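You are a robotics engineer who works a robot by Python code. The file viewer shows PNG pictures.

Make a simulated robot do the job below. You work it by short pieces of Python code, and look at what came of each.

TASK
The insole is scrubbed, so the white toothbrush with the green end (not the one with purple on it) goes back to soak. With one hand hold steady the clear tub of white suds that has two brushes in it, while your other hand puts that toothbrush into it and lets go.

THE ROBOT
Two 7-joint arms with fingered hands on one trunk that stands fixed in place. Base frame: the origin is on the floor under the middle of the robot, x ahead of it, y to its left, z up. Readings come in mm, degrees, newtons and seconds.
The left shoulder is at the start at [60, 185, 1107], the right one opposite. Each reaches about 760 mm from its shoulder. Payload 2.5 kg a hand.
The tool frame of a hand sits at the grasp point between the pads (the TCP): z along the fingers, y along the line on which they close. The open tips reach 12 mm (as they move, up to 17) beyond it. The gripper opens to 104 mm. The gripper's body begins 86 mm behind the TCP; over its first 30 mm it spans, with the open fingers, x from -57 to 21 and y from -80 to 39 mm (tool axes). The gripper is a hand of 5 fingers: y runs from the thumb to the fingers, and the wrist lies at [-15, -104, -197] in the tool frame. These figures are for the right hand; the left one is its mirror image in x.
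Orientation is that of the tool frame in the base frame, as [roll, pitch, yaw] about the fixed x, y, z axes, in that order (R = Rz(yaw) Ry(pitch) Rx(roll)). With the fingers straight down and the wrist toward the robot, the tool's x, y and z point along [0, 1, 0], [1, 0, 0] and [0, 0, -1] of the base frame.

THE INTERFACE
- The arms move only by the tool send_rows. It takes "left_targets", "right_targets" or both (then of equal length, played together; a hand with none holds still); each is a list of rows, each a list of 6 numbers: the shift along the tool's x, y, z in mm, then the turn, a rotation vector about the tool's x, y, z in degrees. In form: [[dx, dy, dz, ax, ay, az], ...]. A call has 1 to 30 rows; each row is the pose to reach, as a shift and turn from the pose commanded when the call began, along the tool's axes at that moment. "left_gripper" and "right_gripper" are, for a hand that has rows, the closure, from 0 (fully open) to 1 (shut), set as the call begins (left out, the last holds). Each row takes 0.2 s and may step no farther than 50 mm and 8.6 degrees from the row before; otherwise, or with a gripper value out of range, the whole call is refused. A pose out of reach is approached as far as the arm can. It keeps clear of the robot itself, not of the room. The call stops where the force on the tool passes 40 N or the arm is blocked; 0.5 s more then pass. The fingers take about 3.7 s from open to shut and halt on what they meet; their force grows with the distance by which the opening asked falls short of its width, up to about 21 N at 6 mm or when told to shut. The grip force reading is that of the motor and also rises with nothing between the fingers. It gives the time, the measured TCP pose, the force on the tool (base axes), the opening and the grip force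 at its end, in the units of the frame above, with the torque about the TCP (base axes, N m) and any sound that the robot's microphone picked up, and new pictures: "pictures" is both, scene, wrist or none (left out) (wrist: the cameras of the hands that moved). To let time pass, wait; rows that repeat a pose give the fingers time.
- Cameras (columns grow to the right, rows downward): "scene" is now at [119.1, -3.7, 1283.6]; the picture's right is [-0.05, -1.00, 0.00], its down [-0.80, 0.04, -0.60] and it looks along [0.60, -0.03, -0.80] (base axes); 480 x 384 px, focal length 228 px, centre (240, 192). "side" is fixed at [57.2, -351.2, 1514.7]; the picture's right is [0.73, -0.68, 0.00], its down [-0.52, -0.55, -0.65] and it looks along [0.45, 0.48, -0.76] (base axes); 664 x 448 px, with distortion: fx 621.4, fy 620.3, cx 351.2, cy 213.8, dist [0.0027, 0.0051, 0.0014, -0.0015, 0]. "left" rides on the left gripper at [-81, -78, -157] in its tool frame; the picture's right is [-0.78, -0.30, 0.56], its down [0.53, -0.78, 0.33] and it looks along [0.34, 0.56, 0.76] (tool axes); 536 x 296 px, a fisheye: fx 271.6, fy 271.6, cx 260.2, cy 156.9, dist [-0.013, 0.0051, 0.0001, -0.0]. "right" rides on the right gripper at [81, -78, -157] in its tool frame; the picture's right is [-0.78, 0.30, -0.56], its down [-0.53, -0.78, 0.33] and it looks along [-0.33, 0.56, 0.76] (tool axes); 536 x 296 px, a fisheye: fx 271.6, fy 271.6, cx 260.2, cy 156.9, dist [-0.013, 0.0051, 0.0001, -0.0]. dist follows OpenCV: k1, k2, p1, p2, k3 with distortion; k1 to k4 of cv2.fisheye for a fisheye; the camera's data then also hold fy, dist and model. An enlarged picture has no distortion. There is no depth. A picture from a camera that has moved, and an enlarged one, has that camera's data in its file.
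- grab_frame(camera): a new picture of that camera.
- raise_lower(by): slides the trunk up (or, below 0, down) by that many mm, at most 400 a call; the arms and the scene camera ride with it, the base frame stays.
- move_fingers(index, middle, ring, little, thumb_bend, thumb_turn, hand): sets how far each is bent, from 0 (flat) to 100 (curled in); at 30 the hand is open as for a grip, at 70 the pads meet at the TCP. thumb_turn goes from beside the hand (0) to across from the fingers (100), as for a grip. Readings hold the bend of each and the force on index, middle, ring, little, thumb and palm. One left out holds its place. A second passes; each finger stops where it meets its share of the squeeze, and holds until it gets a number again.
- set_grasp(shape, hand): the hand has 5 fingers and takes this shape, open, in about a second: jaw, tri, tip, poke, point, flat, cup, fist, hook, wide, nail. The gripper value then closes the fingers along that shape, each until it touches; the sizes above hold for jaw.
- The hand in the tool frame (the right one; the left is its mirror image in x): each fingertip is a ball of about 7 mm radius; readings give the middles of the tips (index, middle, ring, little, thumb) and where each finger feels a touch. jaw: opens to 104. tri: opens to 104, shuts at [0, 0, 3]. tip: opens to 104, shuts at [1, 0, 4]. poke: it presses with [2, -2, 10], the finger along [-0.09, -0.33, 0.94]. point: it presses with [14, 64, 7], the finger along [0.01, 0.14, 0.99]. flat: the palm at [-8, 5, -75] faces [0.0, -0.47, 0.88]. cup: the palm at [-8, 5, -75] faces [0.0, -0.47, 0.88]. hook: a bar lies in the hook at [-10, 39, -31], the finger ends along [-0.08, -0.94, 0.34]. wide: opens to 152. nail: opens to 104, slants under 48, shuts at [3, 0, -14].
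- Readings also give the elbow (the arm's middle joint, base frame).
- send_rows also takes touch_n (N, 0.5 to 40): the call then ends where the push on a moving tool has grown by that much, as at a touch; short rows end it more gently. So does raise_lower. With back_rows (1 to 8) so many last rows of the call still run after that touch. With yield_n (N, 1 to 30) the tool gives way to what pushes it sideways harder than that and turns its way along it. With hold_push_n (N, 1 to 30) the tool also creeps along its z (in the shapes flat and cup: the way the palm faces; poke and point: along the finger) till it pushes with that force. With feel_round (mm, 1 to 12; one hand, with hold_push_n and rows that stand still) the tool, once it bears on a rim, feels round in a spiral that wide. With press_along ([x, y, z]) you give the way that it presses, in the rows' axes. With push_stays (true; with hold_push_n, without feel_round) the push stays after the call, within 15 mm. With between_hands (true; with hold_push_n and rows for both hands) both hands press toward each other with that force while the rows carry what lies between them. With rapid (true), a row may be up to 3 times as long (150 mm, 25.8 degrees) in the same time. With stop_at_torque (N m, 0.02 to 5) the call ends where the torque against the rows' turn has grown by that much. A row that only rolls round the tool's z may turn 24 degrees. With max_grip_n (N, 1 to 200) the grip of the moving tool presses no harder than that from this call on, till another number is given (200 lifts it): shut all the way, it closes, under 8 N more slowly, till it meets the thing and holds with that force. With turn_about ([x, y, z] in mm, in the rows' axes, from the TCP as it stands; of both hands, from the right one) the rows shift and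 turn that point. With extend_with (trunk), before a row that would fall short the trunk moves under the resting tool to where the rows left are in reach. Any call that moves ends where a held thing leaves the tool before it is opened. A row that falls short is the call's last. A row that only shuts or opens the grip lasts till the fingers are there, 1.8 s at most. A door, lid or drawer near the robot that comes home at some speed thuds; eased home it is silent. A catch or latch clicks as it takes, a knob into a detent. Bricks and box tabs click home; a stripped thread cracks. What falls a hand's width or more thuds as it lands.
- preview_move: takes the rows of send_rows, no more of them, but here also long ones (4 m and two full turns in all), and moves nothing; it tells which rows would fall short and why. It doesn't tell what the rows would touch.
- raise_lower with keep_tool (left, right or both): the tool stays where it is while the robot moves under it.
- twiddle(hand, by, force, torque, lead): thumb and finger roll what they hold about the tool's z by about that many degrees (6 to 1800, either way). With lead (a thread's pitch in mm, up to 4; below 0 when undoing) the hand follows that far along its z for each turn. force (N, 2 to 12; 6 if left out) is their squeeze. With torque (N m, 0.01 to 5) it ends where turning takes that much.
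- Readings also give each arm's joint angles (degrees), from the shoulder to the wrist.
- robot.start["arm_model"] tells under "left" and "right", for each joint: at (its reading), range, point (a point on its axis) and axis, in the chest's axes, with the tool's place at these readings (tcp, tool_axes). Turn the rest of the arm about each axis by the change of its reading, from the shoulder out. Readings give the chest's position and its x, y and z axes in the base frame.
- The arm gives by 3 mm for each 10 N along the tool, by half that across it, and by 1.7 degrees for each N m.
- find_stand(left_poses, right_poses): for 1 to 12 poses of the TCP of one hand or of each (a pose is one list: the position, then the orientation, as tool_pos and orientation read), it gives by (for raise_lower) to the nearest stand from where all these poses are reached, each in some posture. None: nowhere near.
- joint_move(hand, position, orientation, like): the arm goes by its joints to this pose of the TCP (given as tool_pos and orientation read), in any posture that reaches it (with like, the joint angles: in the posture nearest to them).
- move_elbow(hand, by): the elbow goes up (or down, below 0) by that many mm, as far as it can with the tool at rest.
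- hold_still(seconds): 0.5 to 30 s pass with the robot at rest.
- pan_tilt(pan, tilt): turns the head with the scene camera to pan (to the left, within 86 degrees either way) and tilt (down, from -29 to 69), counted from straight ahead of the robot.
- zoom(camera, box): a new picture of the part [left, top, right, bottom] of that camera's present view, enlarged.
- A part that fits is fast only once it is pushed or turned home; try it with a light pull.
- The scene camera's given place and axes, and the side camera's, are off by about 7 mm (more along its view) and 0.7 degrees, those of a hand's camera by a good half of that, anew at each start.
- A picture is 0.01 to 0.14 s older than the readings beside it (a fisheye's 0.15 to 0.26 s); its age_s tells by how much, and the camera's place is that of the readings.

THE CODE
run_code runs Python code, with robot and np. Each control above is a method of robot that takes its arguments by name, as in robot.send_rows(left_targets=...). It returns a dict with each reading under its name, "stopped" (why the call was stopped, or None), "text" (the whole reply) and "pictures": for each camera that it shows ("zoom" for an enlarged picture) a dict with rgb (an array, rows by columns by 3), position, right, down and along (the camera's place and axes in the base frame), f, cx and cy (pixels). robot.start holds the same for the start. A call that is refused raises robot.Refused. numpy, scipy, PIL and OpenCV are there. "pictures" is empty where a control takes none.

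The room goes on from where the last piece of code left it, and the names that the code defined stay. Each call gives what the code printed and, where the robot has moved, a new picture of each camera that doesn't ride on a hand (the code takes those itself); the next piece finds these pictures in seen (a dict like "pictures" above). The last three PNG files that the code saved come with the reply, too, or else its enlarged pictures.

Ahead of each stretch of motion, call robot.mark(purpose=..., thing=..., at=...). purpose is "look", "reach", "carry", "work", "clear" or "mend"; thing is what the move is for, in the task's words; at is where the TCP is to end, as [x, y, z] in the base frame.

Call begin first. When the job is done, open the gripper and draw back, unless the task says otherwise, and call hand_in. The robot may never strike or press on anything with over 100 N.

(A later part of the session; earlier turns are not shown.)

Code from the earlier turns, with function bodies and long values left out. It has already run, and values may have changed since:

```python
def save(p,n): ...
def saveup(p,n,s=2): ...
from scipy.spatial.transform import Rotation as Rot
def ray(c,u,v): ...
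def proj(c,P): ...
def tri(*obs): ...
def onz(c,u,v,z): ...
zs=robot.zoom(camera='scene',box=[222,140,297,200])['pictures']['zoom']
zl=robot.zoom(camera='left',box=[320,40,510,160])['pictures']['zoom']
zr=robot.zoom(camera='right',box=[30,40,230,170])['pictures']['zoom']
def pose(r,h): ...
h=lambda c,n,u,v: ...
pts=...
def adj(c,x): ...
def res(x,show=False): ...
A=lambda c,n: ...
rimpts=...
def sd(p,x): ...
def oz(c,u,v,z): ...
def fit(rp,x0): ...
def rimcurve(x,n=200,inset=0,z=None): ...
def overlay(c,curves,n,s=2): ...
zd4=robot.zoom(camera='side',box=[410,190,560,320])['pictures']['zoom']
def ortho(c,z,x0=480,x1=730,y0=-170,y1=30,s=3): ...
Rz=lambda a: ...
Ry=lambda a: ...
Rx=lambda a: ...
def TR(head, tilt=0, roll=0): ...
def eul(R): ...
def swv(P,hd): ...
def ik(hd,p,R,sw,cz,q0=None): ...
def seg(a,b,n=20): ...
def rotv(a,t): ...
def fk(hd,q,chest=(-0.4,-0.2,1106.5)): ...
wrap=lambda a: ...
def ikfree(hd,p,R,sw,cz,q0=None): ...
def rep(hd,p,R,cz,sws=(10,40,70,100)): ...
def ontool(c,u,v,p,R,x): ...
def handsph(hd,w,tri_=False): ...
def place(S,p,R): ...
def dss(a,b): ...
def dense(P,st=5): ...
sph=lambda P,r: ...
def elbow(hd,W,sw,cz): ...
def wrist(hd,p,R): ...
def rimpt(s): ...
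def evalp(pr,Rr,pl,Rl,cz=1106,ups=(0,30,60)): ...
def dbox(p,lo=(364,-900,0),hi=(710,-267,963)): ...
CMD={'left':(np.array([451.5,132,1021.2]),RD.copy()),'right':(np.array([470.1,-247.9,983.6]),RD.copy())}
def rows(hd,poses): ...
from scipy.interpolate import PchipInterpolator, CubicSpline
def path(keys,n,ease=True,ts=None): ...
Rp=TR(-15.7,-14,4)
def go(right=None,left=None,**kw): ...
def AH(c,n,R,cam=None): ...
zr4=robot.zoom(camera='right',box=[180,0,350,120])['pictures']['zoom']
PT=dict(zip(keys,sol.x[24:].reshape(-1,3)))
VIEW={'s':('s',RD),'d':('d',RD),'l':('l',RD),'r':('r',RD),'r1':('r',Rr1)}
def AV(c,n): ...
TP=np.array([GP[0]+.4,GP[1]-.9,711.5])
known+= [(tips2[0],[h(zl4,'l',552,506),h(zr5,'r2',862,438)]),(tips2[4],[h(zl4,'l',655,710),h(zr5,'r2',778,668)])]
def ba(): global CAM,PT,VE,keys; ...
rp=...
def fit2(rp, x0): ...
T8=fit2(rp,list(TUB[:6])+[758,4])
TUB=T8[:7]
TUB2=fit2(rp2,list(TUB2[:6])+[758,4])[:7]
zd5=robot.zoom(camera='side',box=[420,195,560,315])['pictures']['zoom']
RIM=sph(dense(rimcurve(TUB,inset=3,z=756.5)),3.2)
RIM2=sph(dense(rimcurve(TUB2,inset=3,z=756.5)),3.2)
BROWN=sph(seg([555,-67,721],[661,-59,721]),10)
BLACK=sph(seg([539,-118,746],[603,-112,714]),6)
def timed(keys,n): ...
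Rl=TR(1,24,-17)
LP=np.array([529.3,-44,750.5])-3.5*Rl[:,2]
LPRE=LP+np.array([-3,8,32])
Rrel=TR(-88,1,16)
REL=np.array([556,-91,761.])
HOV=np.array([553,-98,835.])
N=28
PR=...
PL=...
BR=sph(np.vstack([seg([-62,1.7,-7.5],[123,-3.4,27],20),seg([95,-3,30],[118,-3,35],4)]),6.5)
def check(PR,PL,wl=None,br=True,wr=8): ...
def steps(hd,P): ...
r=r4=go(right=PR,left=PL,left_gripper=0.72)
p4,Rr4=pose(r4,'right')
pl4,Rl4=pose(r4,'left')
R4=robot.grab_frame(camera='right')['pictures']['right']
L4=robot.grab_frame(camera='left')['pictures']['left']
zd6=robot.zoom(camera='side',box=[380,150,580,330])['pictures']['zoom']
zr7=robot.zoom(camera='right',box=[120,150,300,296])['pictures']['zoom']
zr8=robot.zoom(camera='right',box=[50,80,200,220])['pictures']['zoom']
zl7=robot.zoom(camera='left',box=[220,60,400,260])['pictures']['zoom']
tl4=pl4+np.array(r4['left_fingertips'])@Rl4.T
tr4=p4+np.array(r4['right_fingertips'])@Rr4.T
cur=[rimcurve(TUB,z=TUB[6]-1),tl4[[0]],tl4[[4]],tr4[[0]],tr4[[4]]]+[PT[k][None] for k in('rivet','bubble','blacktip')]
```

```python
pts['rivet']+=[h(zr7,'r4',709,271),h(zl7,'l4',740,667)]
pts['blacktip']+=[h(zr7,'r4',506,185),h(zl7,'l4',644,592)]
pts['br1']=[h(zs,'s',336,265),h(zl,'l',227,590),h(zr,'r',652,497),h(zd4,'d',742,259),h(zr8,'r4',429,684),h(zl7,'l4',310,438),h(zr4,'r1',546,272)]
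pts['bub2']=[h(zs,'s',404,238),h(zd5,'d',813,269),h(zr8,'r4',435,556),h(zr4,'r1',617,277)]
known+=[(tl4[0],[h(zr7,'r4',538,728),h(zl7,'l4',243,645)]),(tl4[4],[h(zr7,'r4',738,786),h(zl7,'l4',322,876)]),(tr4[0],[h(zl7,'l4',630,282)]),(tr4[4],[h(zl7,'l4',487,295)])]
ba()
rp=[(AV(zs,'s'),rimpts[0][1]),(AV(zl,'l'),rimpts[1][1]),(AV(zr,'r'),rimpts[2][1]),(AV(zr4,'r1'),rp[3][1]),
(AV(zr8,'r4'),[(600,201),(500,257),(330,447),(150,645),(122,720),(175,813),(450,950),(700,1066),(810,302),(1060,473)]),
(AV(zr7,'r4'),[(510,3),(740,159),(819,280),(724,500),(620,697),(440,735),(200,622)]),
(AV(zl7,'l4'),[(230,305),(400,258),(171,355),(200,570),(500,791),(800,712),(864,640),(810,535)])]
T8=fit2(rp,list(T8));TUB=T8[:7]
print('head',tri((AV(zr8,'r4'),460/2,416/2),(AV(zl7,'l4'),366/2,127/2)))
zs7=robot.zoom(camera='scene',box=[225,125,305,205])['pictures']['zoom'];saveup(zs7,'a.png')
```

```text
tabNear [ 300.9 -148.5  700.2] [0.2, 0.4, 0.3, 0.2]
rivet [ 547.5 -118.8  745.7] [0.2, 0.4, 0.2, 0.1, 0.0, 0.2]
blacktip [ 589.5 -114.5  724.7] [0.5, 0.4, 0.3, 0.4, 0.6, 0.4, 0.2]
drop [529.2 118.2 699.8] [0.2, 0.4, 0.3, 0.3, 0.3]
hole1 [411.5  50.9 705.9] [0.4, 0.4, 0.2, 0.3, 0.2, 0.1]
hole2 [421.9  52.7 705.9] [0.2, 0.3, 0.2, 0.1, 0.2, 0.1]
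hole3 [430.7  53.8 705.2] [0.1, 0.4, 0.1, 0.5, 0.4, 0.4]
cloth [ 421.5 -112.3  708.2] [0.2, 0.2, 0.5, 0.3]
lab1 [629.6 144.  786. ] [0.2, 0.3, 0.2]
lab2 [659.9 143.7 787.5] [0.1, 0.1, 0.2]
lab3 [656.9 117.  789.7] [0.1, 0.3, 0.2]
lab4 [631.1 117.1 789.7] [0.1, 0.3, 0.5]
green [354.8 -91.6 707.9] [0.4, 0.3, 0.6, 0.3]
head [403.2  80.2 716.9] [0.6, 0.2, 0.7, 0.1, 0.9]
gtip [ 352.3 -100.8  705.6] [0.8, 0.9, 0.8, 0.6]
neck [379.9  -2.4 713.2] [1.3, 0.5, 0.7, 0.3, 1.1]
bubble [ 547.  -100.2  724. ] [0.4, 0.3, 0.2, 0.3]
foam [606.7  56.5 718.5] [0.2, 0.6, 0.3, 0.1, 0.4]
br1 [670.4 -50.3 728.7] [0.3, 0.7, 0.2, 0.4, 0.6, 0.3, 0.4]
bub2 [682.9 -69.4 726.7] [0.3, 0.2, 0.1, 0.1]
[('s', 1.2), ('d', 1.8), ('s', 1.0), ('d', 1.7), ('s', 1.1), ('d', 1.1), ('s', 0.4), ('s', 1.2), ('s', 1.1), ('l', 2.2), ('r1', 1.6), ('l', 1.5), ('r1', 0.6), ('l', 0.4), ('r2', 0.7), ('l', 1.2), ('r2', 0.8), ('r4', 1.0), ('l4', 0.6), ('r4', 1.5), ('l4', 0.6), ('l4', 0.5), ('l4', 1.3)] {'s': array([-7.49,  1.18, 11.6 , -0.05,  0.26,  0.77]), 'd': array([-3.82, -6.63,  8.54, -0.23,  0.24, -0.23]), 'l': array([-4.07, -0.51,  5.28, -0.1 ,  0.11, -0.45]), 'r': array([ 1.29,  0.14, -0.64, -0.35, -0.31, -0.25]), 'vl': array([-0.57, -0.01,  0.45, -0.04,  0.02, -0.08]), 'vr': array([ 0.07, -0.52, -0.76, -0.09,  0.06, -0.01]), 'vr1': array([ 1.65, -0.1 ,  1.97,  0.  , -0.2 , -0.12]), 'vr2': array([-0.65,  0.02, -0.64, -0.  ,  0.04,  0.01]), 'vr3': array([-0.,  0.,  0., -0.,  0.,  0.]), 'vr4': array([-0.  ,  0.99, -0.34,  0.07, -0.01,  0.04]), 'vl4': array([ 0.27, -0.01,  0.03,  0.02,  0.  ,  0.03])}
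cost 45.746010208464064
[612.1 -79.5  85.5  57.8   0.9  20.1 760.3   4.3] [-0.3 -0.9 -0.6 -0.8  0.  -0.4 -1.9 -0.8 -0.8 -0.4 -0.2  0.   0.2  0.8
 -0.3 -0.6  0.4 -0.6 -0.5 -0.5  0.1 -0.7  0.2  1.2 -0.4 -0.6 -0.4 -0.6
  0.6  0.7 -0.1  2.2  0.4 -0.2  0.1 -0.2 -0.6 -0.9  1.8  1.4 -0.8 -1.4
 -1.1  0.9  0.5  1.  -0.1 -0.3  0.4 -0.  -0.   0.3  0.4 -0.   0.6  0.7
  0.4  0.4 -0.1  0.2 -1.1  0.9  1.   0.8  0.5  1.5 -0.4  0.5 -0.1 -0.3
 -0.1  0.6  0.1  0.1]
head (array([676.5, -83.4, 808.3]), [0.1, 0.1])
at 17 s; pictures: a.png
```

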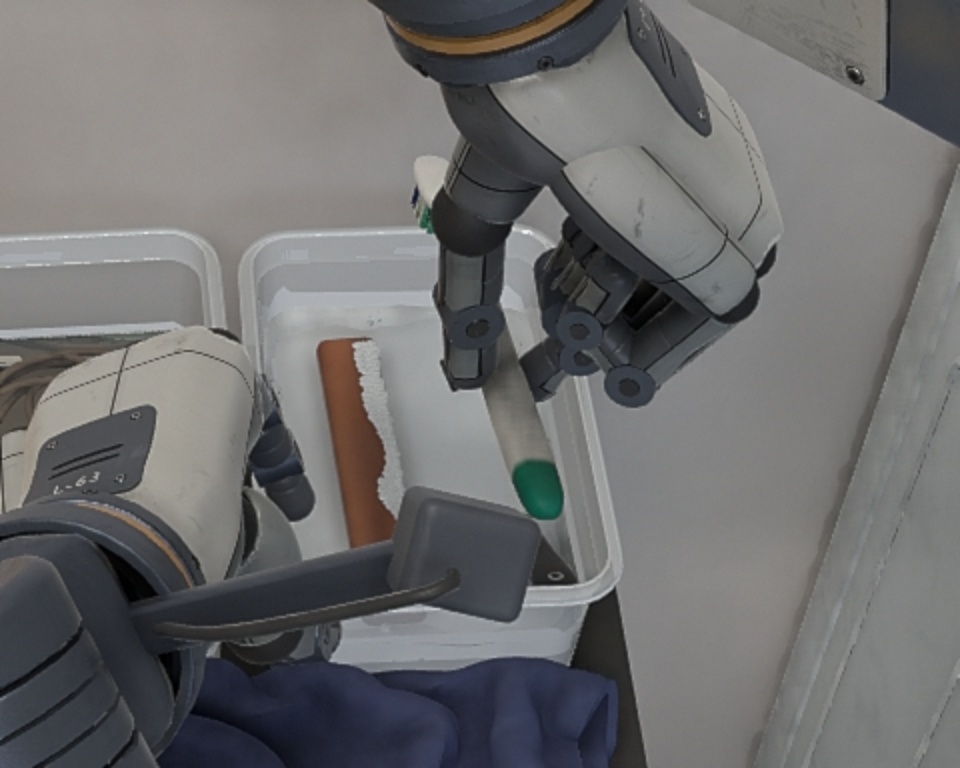

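```python
RIM=sph(dense(rimcurve(TUB,inset=3,z=757)),3.2)
LP=np.array([530.6,-46,750.5])-Rl@np.array([-.5,-.5,3.7]);print(LP)
robot.mark(purpose='reach',thing='clear tub of white suds',at=[float(v) for v in LP.round()])
PLd=[(LPRE+(LP-LPRE)*t,Rl) for t in(.13,.27,.41,.55,.69,.82,.93,1)]
r=r5=go(left=PLd,touch_n=3.0)
if not r['stopped']:
    robot.mark(purpose='work',thing='clear tub of white suds (hold steady)',at=[float(v) for v in LP.round()])
    r=r5=go(left=[(LP,Rl)],left_gripper=1.0,max_grip_n=7)
pl5,Rl5=pose(r5,'left');VIEW['l5']=('l',Rl5)
zr9=robot.zoom(camera='right',box=[120,150,300,296])['pictures']['zoom']
zl9=robot.zoom(camera='left',box=[220,60,400,260])['pictures']['zoom']
zr10=robot.zoom(camera='right',box=[50,80,200,220])['pictures']['zoom']
cur=[rimcurve(TUB,z=TUB[6]-1)]+[PT[k][None] for k in('rivet','br1','blacktip')]
overlay(AV(zr9,'r4'),cur,'a.png');overlay(AV(zr10,'r4'),cur,'b.png');overlay(AV(zl9,'l5'),cur,'c.png')
```

```text
[529.96234258 -44.05543313 753.6626022 ]
time_s: 19.1
left_tool_pos: [530.3, -44.1, 753.9]
left_orientation: [162.8, 24.1, 90.7]
left_wrist_force: [0.1, 0.2, 0.7]
left_torque: [0.04, 0.0, -0.02]
left_width: 26.7
left_grip_force: 0.1
left_shape: tip
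left_bend: [58.0, 93.0, 95.0, 96.0, 59.0, 100.0]
left_finger forces: [0.1, 0.1, 0.0, 0.0, 0.1, 0.0]
left_fingertips: [[-0.4, 20.4, 4.6], [9.3, -4.4, -47.0], [24.7, -7.6, -55.7], [35.8, -7.8, -61.5], [-0.6, -21.5, 2.8]]
left_joint angles: [36.8, 17.1, -64.4, 88.3, -6.4, -52.7, 87.8]
left_elbow: [225.3, 248.4, 902.2]
right_tool_pos: [553.1, -97.8, 836.3]
right_orientation: [-164.1, -0.2, 2.2]
right_wrist_force: [0.5, -0.5, 0.4]
right_torque: [-0.02, 0.0, 0.0]
right_width: 4.7
right_grip_force: 11.6
right_shape: tip
right_bend: [67.0, 100.0, 100.0, 100.0, 68.0, 100.0]
right_finger forces: [11.3, 0.1, 0.1, 0.1, 10.8, 0.1]
right_fingertips: [[3.5, 10.6, 4.0], [-8.2, -1.9, -59.0], [-24.3, -3.6, -65.1], [-37.6, -4.9, -70.5], [1.6, -11.3, 3.5]]
right_touch: [[1.7, 6.2, 4.9], -, -, -, [1.5, -6.2, 5.1]]
right_joint angles: [82.5, 8.9, -87.1, 50.2, -113.3, 99.7, -51.8]
right_elbow: [328.7, -205.4, 1071.9]
left joints allow a turn about the tool's z of: [130.0, -70.0]
trunk travel left (down, up): [-502.0, 438.0]
chest position: [-0.4, -0.2, 1105.7]
chest axes: [[1.0, 0.0, 0.0], [0.0, 1.0, 0.0], [0.0, 0.0, 1.0]]
head pan, tilt: [-2.7, 52.9]
time_s: 20.9
left_tool_pos: [530.1, -44.2, 753.4]
left_orientation: [162.8, 24.1, 90.8]
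left_wrist_force: [0.0, -0.1, -0.4]
left_mean force: [0.32, 0.13, 0.01]
left_torque: [-0.01, -0.05, 0.04]
left_width: 0.0
left_grip_force: 7.2
left_shape: tip
left_bend: [70.0, 96.0, 98.0, 99.0, 68.0, 100.0]
left_finger forces: [6.2, 0.1, 0.0, 0.0, 6.0, 0.1]
left_fingertips: [[-2.0, 4.1, 3.4], [9.0, -4.3, -53.3], [24.9, -7.6, -60.3], [36.1, -7.9, -66.1], [-0.4, -9.1, 2.1]]
left_touch: [[-1.2, -0.4, 3.2], -, -, -, [-1.3, -4.6, -1.0]]
left_joint angles: [36.7, 17.0, -64.4, 88.3, -6.6, -52.8, 87.9]
left_elbow: [225.2, 245.3, 904.5]
right_tool_pos: [553.1, -97.7, 836.3]
right_orientation: [-164.1, -0.2, 2.2]
right_wrist_force: [-0.1, -0.5, -1.0]
right_mean force: [0.13, 0.12, -0.03]
right_torque: [0.01, 0.05, 0.02]
right_width: 4.7
right_grip_force: 11.8
right_shape: tip
right_bend: [67.0, 100.0, 100.0, 100.0, 68.0, 100.0]
right_finger forces: [11.2, 0.1, 0.0, 0.0, 11.0, 0.0]
right_fingertips: [[3.5, 10.6, 4.0], [-8.2, -1.9, -59.0], [-24.3, -3.6, -65.1], [-37.6, -4.9, -70.5], [1.6, -11.3, 3.5]]
right_touch: [[1.5, 5.4, 5.4], -, -, -, [2.1, -5.7, 4.3]]
right_joint angles: [82.5, 8.9, -87.1, 50.2, -113.3, 99.7, -51.8]
right_elbow: [328.7, -205.4, 1071.9]
left joints allow a turn about the tool's z of: [130.0, -70.0]
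trunk travel left (down, up): [-502.0, 438.0]
chest position: [-0.3, -0.2, 1105.7]
chest axes: [[1.0, 0.0, -0.0001], [0.0, 1.0, 0.0], [0.0001, 0.0, 1.0]]
head pan, tilt: [-2.7, 52.9]
at 21 s; pictures: scene, side, a.png, b.png, c.png
```

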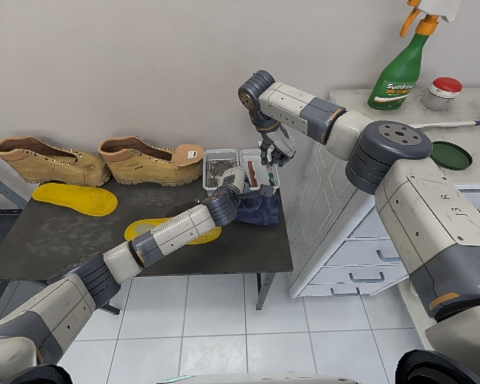

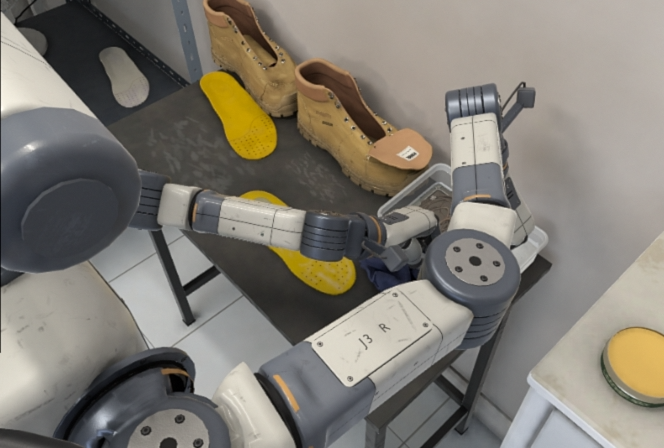

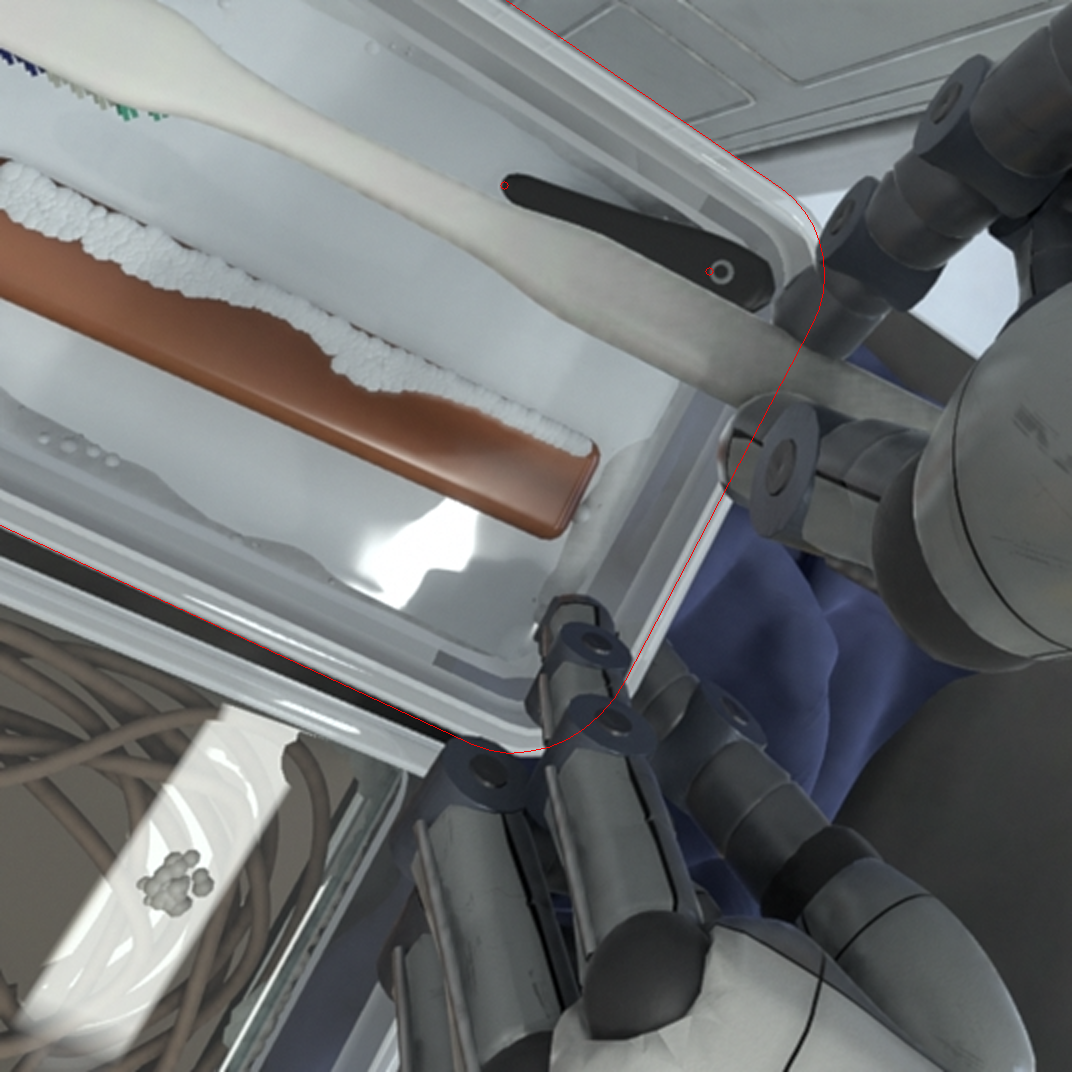

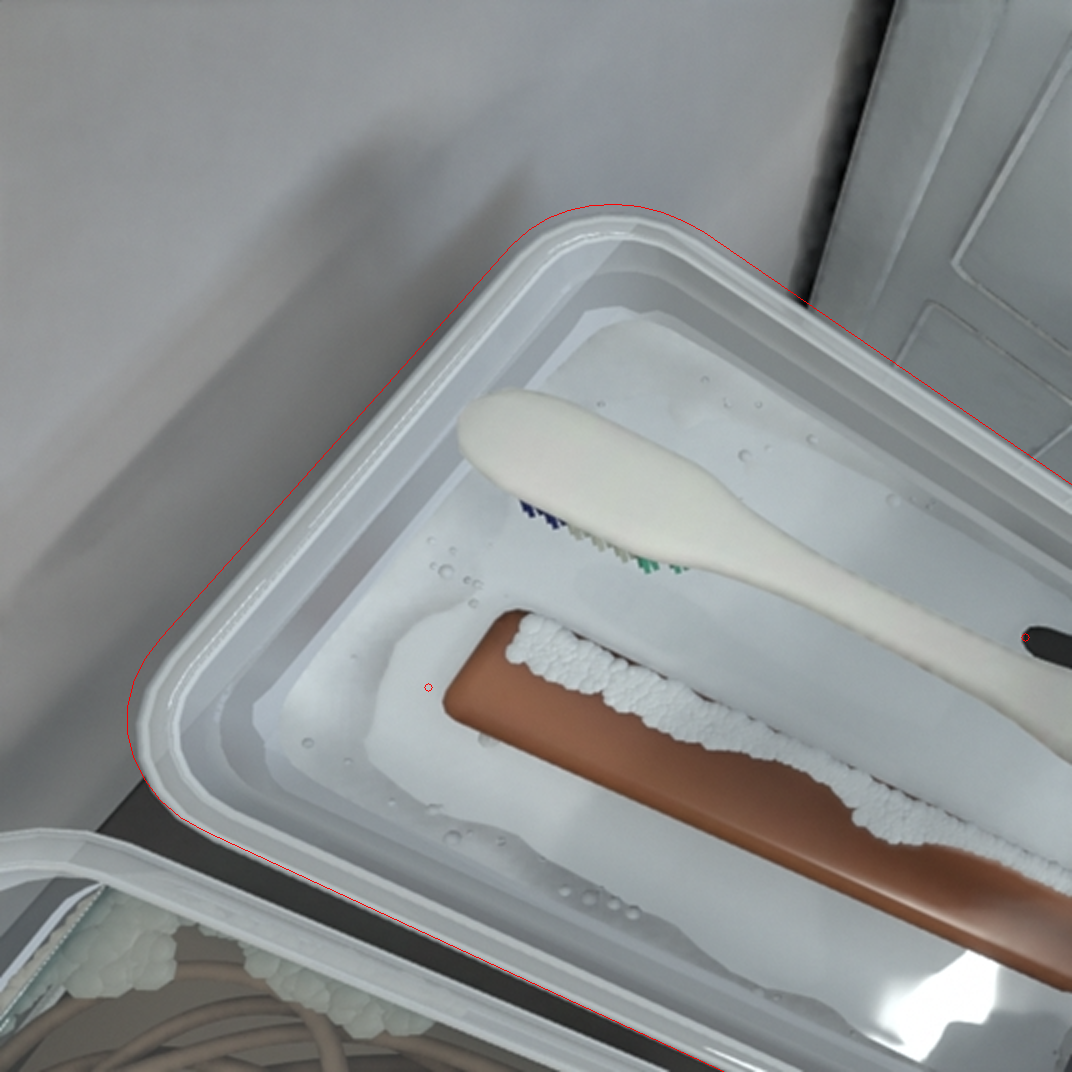

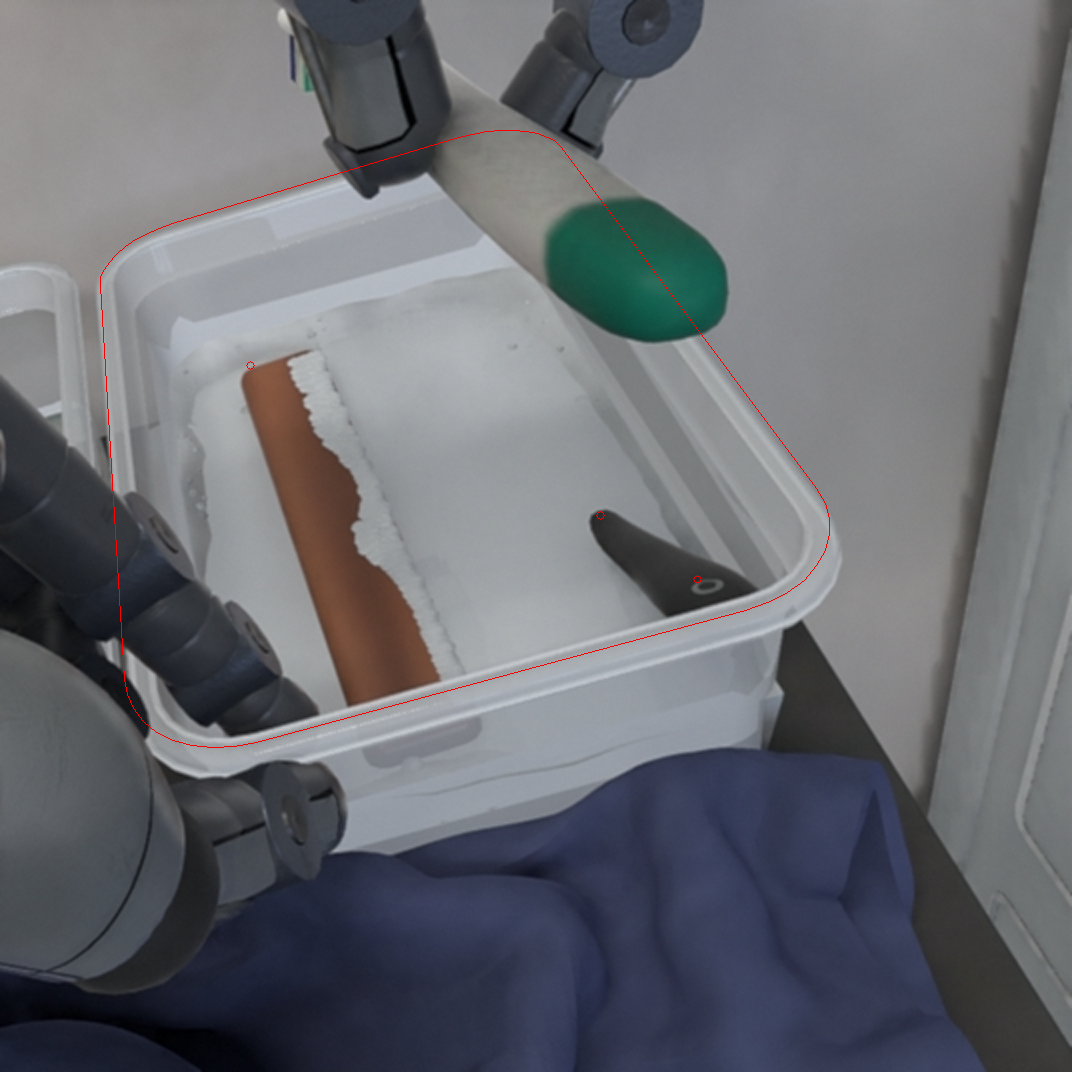

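```python
TUBn=TUB.copy();TUBn[0]-=2.5;TUBn[1]+=.5
RIM=sph(dense(rimcurve(TUBn,inset=3,z=757)),3.2)
hT=Rr4.T@(np.array([676.5,-83.4,808.3])-p4);print(hT)
REL=np.array([554.5,-92.5,761.5]);RELa=[-91,2,16];Rrel=TR(*RELa)
zs_=[831,826,821,816,811,806,801,796,791,786,781,776,772,769,766.8,765.3,764.2,763.2,762.3,761.5]
PD=[]
for z in zs_:
    t=min(1,(835-z)/(835-776));t=3*t*t-2*t**3
    PD.append((np.array([*(HOV[:2]+(REL[:2]-HOV[:2])*t),z]),TR(*(np.array([-88,0,16])*(1-t)+np.array(RELa)*t))))
check(PD[::3]+[PD[-1]],[(LP,Rl)]*9,2,br=False,wr=20)
print('head at',REL+Rrel@hT)
print(robot.preview_move(right_targets=rows('right',PD))['text'])
```

```text
[123.86326117  -1.48999738  29.98803828]
1 [553. -98. 831.] [530. -44. 754.] hh 41.0 dr [107, 112, 133] reach 497 Rrim 59.0 Lrim -1.0
2 [553. -97. 816.] [530. -44. 754.] hh 35.0 dr [110, 112, 130] reach 502 Rrim 45.0 Lrim -1.0
3 [554. -95. 801.] [530. -44. 754.] hh 30.0 dr [117, 117, 131] reach 509 Rrim 33.0 Lrim -1.0
4 [554. -93. 786.] [530. -44. 754.] hh 24.0 dr [126, 125, 134] reach 516 Rrim 22.0 Lrim -1.0
5 [554. -92. 772.] [530. -44. 754.] hh 20.0 dr [131, 129, 136] reach 520 Rrim 11.0 Lrim -1.0
6 [554. -92. 765.] [530. -44. 754.] hh 19.0 dr [133, 131, 137] reach 521 Rrim 6.0 Lrim -1.0
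7 [554. -92. 762.] [530. -44. 754.] hh 18.0 dr [134, 132, 138] reach 522 Rrim 4.0 Lrim -1.0
8 [554. -92. 762.] [530. -44. 754.] hh 18.0 dr [135, 132, 138] reach 522 Rrim 3.0 Lrim -1.0
head at [677.44666777 -84.94646378 728.77889098]
every row is in reach
right fingertips at the last pose, as now bent (base frame): [[557.0, -100.0, 755.0], [547.0, -106.0, 819.0], [531.0, -106.0, 826.0], [520.0, -106.0, 833.0], [557.0, -80.0, 762.0]]
at 21 s; pictures: scene, side
```

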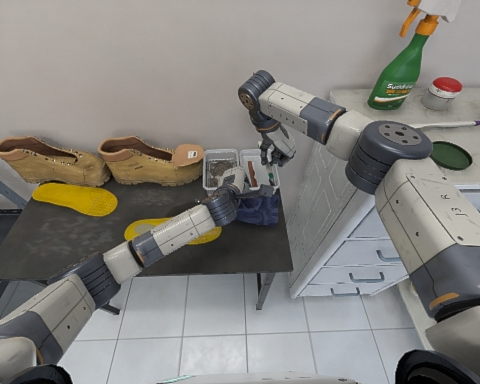

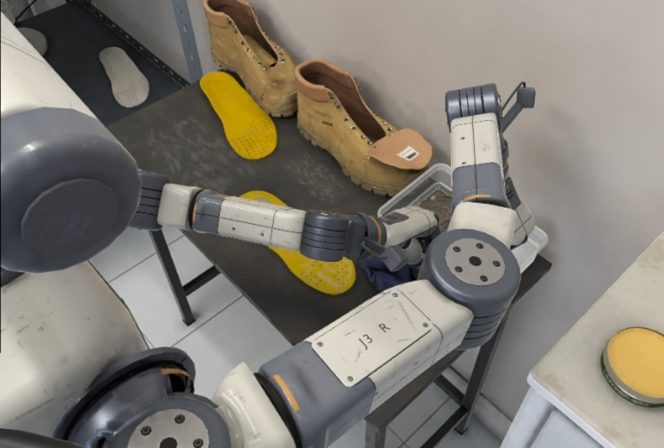

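```python
RELa=[-92,1.7,16];Rrel=TR(*RELa);PD=[]
for z in zs_:
    t=min(1,(835-z)/(835-776));t=3*t*t-2*t**3
    PD.append((np.array([*(HOV[:2]+(REL[:2]-HOV[:2])*t),z]),TR(*(np.array([-88,0,16])*(1-t)+np.array(RELa)*t))))
pv=robot.preview_move(right_targets=rows('right',PD))['text'];assert pv.startswith('every row'),pv
robot.mark(purpose='carry',thing='white toothbrush with the green end',at=[float(v) for v in REL])
r=r6=go(right=PD,touch_n=2.5)
p6,Rr6=pose(r6,'right');VIEW['r6']=('r',Rr6)
zr11=robot.zoom(camera='right',box=[40,70,330,290])['pictures']['zoom']
zl11=robot.zoom(camera='left',box=[200,40,400,260])['pictures']['zoom']
zs11=robot.zoom(camera='scene',box=[225,135,305,215])['pictures']['zoom']
saveup(zr11,'a.png');saveup(zl11,'b.png');saveup(zs11,'c.png')
```

```text
time_s: 25.2
left_tool_pos: [530.0, -44.3, 753.4]
left_orientation: [162.8, 24.1, 90.7]
left_wrist_force: [-0.8, 0.4, 0.1]
left_torque: [0.0, 0.0, -0.01]
left_width: 0.0
left_grip_force: 6.8
left_shape: tip
left_bend: [70.0, 100.0, 100.0, 100.0, 69.0, 100.0]
left_finger forces: [6.1, 0.0, 0.1, 0.0, 6.7, 0.1]
left_fingertips: [[-2.0, 4.1, 3.4], [9.2, -1.9, -59.8], [24.4, -4.3, -66.2], [36.3, -5.4, -70.0], [-0.4, -9.1, 2.1]]
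left_touch: [[-1.5, -0.2, 2.7], -, -, -, [-1.4, -4.4, -0.5]]
left_joint angles: [36.7, 17.0, -64.4, 88.3, -6.6, -52.7, 87.9]
left_elbow: [225.2, 245.3, 904.5]
right_tool_pos: [554.5, -91.6, 761.5]
right_orientation: [-163.8, 1.5, -1.9]
right_wrist_force: [1.0, -0.6, 1.0]
right_torque: [-0.01, -0.02, -0.01]
right_width: 4.7
right_grip_force: 12.0
right_shape: tip
right_bend: [67.0, 100.0, 100.0, 100.0, 68.0, 100.0]
right_finger forces: [11.3, 0.1, 0.0, 0.0, 11.6, 0.0]
right_fingertips: [[3.5, 10.6, 4.0], [-8.2, -1.9, -59.0], [-24.3, -3.6, -65.1], [-37.6, -4.9, -70.5], [1.6, -11.3, 3.5]]
right_touch: [[2.4, 5.8, 5.0], -, -, -, [1.6, -6.3, 5.2]]
right_joint angles: [75.4, -0.1, -89.4, 31.2, -114.5, 91.1, -54.7]
right_elbow: [323.2, -163.5, 1037.7]
right joints allow a turn about the tool's z of: [0.0, -110.0]
trunk travel left (down, up): [-502.0, 438.0]
chest position: [-0.3, -0.2, 1105.7]
chest axes: [[1.0, 0.0, -0.0001], [0.0, 1.0, 0.0], [0.0001, 0.0, 1.0]]
head pan, tilt: [-2.7, 52.9]
at 25 s; pictures: scene, side, a.png, b.png, c.png
```

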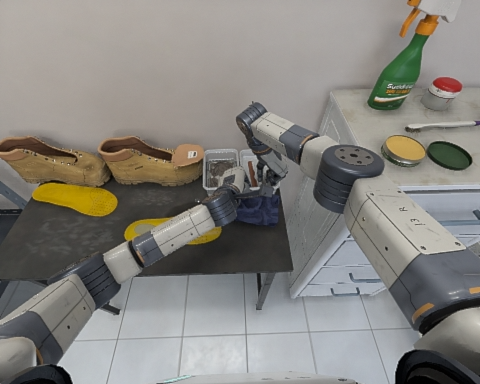

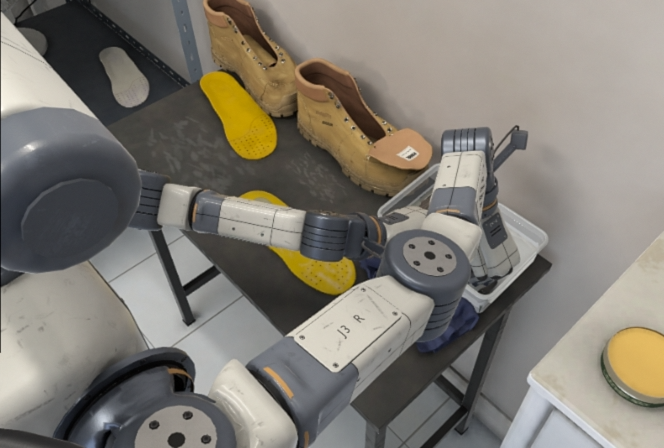

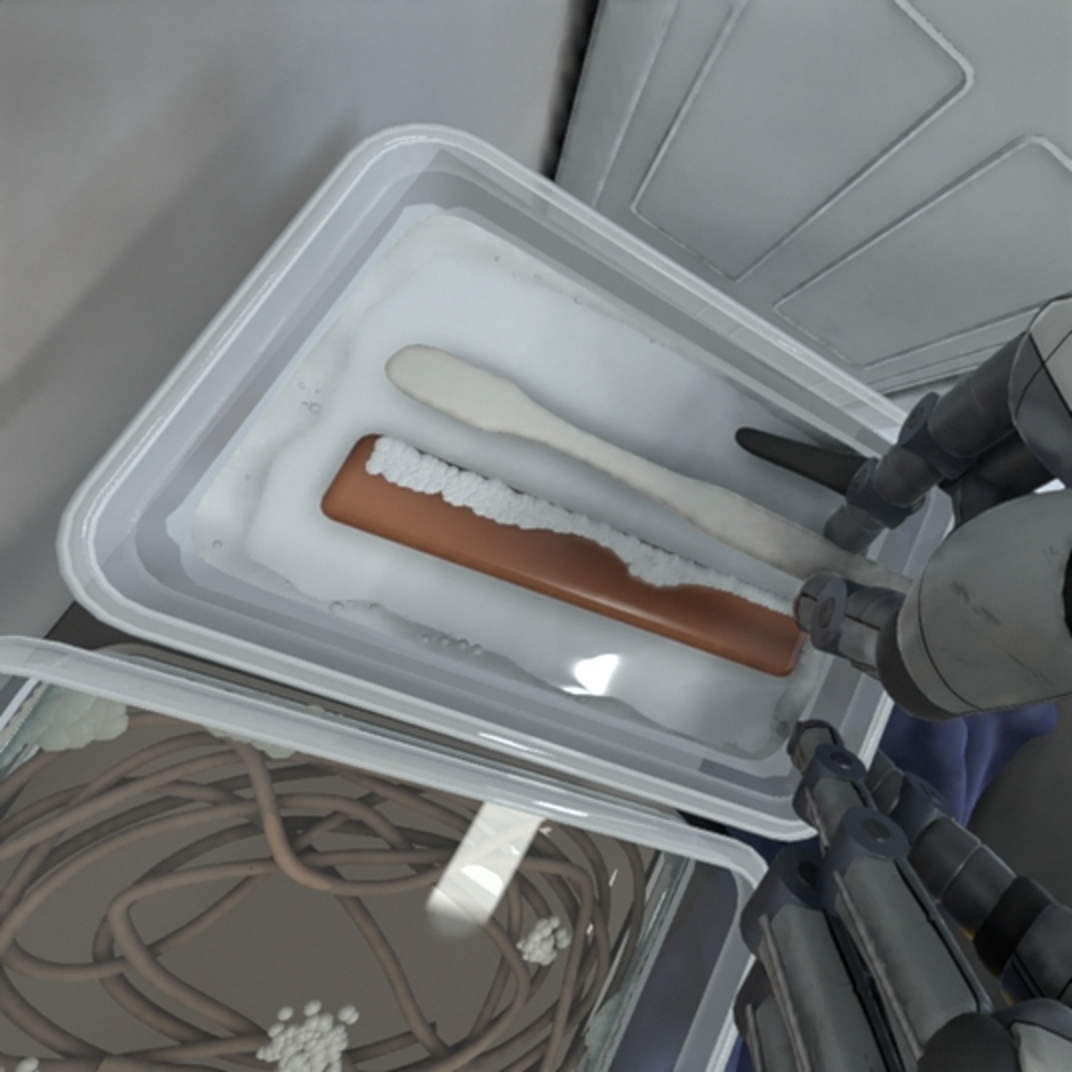

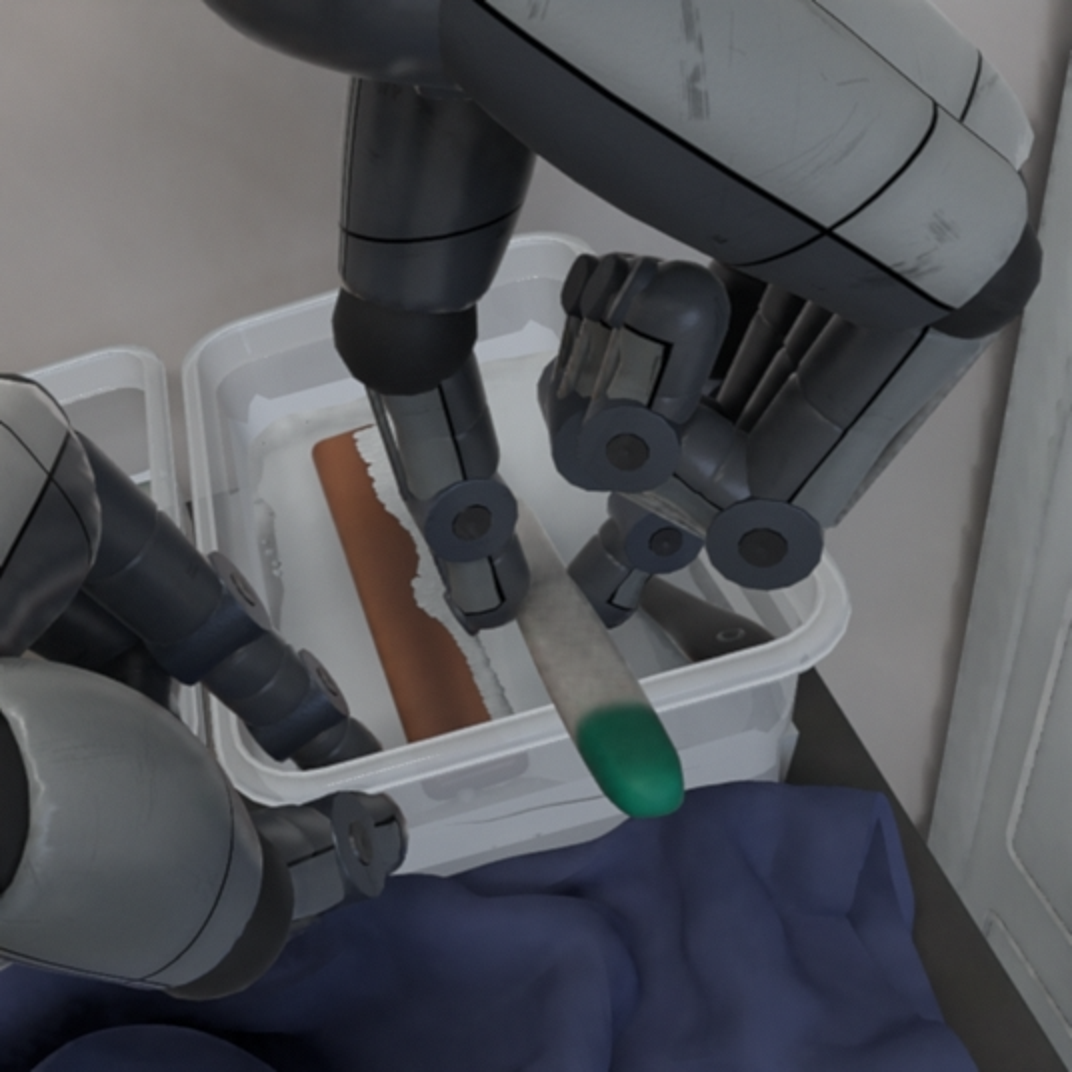

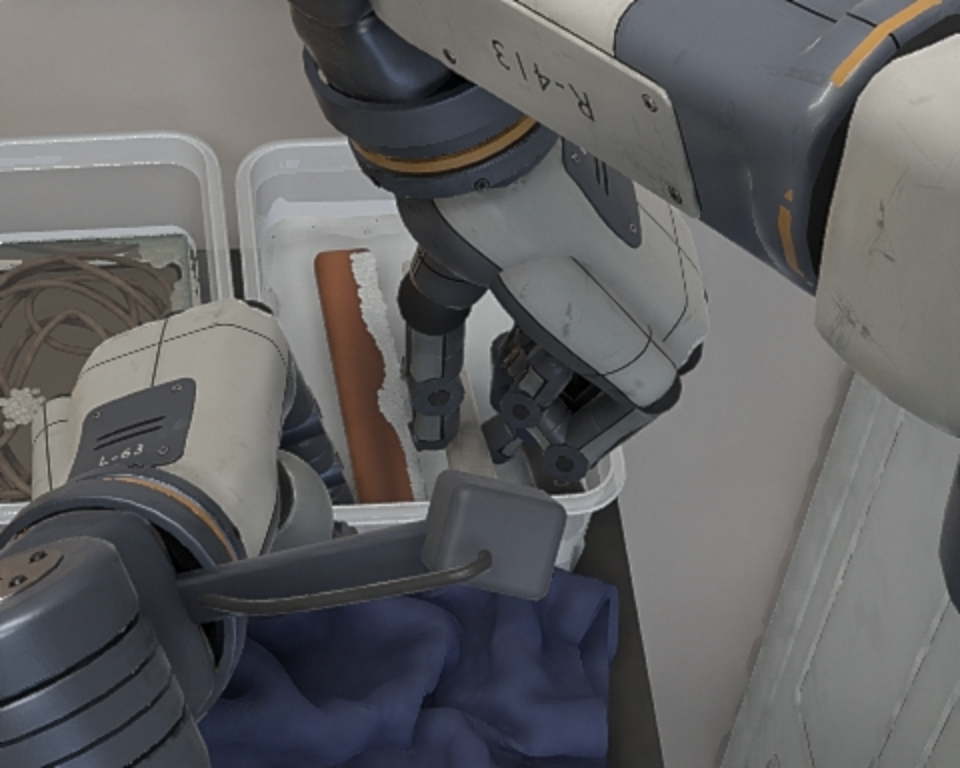

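```python
UP=np.array([535,-104,860.])
PU=timed([[0,*REL,*RELa],[3,554,-93,778,-92,1,16],[6,548,-98,820,-89,0,15],[9,*UP,-84,0,14]],9)
check(PU,[(LP,Rl)]*9,2,br=False,wr=21)
pv=robot.preview_move(right_targets=rows('right',PU))['text'];assert pv.startswith('every row'),pv
robot.mark(purpose='clear',thing='white toothbrush with the green end',at=[float(v) for v in UP])
r=go(right=[(REL,Rrel)],right_gripper=0.78)
zl12=robot.zoom(camera='left',box=[200,40,400,260])['pictures']['zoom'];saveup(zl12,'c.png')
if max(r['right_finger forces'])<0.6 and r['right_width']>16:
    r=go(right=PU)
r7=r
zr13=robot.zoom(camera='right',box=[20,60,330,290])['pictures']['zoom']
zl13=robot.zoom(camera='left',box=[200,40,400,260])['pictures']['zoom']
saveup(zr13,'a.png');saveup(zl13,'b.png')
```

```text
1 [554. -93. 764.] [530. -44. 754.] hh 18.0 dr [132, 130, 136] reach 521 Rrim 4.0 Lrim -1.0
2 [554. -93. 770.] [530. -44. 754.] hh 20.0 dr [128, 126, 133] reach 518 Rrim 9.0 Lrim -1.0
3 [554. -93. 778.] [530. -44. 754.] hh 22.0 dr [123, 121, 131] reach 515 Rrim 16.0 Lrim -1.0
4 [553. -94. 789.] [530. -44. 754.] hh 25.0 dr [117, 116, 128] reach 510 Rrim 24.0 Lrim -1.0
5 [551. -96. 805.] [530. -44. 754.] hh 31.0 dr [110, 110, 127] reach 503 Rrim 35.0 Lrim -1.0
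6 [548. -98. 820.] [530. -44. 754.] hh 37.0 dr [105, 107, 128] reach 496 Rrim 48.0 Lrim -1.0
7 [ 543. -100.  836.] [530. -44. 754.] hh 42.0 dr [100, 105, 131] reach 487 Rrim 63.0 Lrim -1.0
8 [ 538. -103.  853.] [530. -44. 754.] hh 48.0 dr [95, 104, 135] reach 478 Rrim 78.0 Lrim -1.0
9 [ 535. -104.  860.] [530. -44. 754.] hh 52.0 dr [93, 104, 137] reach 474 Rrim 85.0 Lrim -1.0
time_s: 26.7
left_tool_pos: [530.0, -44.3, 753.4]
left_orientation: [162.8, 24.1, 90.7]
left_wrist_force: [0.5, -0.4, 0.7]
left_mean force: [-0.2, 0.28, 0.11]
left_torque: [0.02, -0.01, -0.02]
left_width: 0.0
left_grip_force: 7.0
left_shape: tip
left_bend: [70.0, 100.0, 100.0, 100.0, 69.0, 100.0]
left_finger forces: [6.0, 0.0, 0.1, 0.0, 6.7, 0.1]
left_fingertips: [[-2.0, 4.1, 3.4], [9.2, -1.9, -59.8], [24.4, -4.3, -66.2], [36.3, -5.4, -70.0], [-0.4, -9.1, 2.1]]
left_touch: [[-1.0, -0.3, 3.0], -, -, -, [-0.3, -4.7, -1.1]]
left_joint angles: [36.7, 17.0, -64.4, 88.3, -6.6, -52.7, 87.9]
left_elbow: [225.2, 245.3, 904.5]
right_tool_pos: [554.6, -91.8, 761.3]
right_orientation: [-163.8, 1.5, -1.9]
right_wrist_force: [0.7, -0.7, -0.5]
right_mean force: [-0.13, -0.13, 0.06]
right_torque: [-0.01, -0.01, -0.04]
right_width: 20.1
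right_grip_force: 0.0
right_shape: tip
right_bend: [60.0, 95.0, 96.0, 97.0, 62.0, 100.0]
right_finger forces: [0.1, 0.1, 0.0, 0.0, 0.1, 0.0]
right_fingertips: [[0.5, 19.1, 5.4], [-9.4, -3.8, -49.4], [-25.1, -6.8, -57.0], [-36.4, -8.8, -62.6], [0.3, -19.2, 4.4]]
right_joint angles: [75.4, -0.1, -89.4, 31.3, -114.5, 91.0, -54.7]
right_elbow: [320.4, -165.9, 1036.9]
right joints allow a turn about the tool's z of: [0.0, -110.0]
trunk travel left (down, up): [-502.0, 438.0]
chest position: [-0.3, -0.2, 1105.7]
chest axes: [[1.0, 0.0, -0.0001], [0.0, 1.0, 0.0], [0.0001, 0.0, 1.0]]
head pan, tilt: [-2.7, 52.9]
time_s: 28.9
left_tool_pos: [530.1, -44.4, 752.5]
left_orientation: [162.8, 24.1, 90.7]
left_wrist_force: [-0.5, -0.2, -1.2]
left_torque: [-0.03, -0.01, 0.0]
left_width: 0.0
left_grip_force: 7.1
left_shape: tip
left_bend: [70.0, 100.0, 100.0, 100.0, 69.0, 100.0]
left_finger forces: [6.1, 0.1, 0.0, 0.0, 6.7, 0.1]
left_fingertips: [[-2.0, 4.1, 3.4], [9.2, -1.9, -59.8], [24.4, -4.3, -66.2], [36.3, -5.4, -70.0], [-0.4, -9.1, 2.1]]
left_touch: [[-0.9, 0.1, 3.2], -, -, -, [-0.6, -4.8, -1.4]]
left_joint angles: [36.6, 17.0, -64.4, 88.3, -6.6, -52.7, 87.9]
left_elbow: [225.2, 245.3, 904.5]
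right_tool_pos: [536.0, -104.1, 859.7]
right_orientation: [-165.9, -0.1, 5.9]
right_wrist_force: [0.6, -0.2, -0.1]
right_torque: [0.02, 0.04, -0.01]
right_width: 20.1
right_grip_force: 0.1
right_shape: tip
right_bend: [60.0, 93.0, 95.0, 96.0, 62.0, 100.0]
right_finger forces: [0.0, 0.1, 0.0, 0.0, 0.0, 0.0]
right_fingertips: [[1.3, 17.2, 5.0], [-7.4, -4.4, -46.8], [-24.8, -7.8, -55.9], [-36.1, -8.6, -61.8], [0.3, -19.2, 4.4]]
right_joint angles: [85.2, 14.3, -87.9, 62.5, -111.9, 103.8, -49.6]
right_elbow: [327.5, -232.4, 1084.4]
right joints allow a turn about the tool's z of: [30.0, -110.0]
trunk travel left (down, up): [-502.0, 438.0]
chest position: [-0.3, -0.3, 1105.7]
chest axes: [[1.0, 0.0, -0.0001], [0.0, 1.0, 0.0001], [0.0001, -0.0001, 1.0]]
head pan, tilt: [-2.7, 52.9]
at 29 s; pictures: scene, side, c.png, a.png, b.png
```

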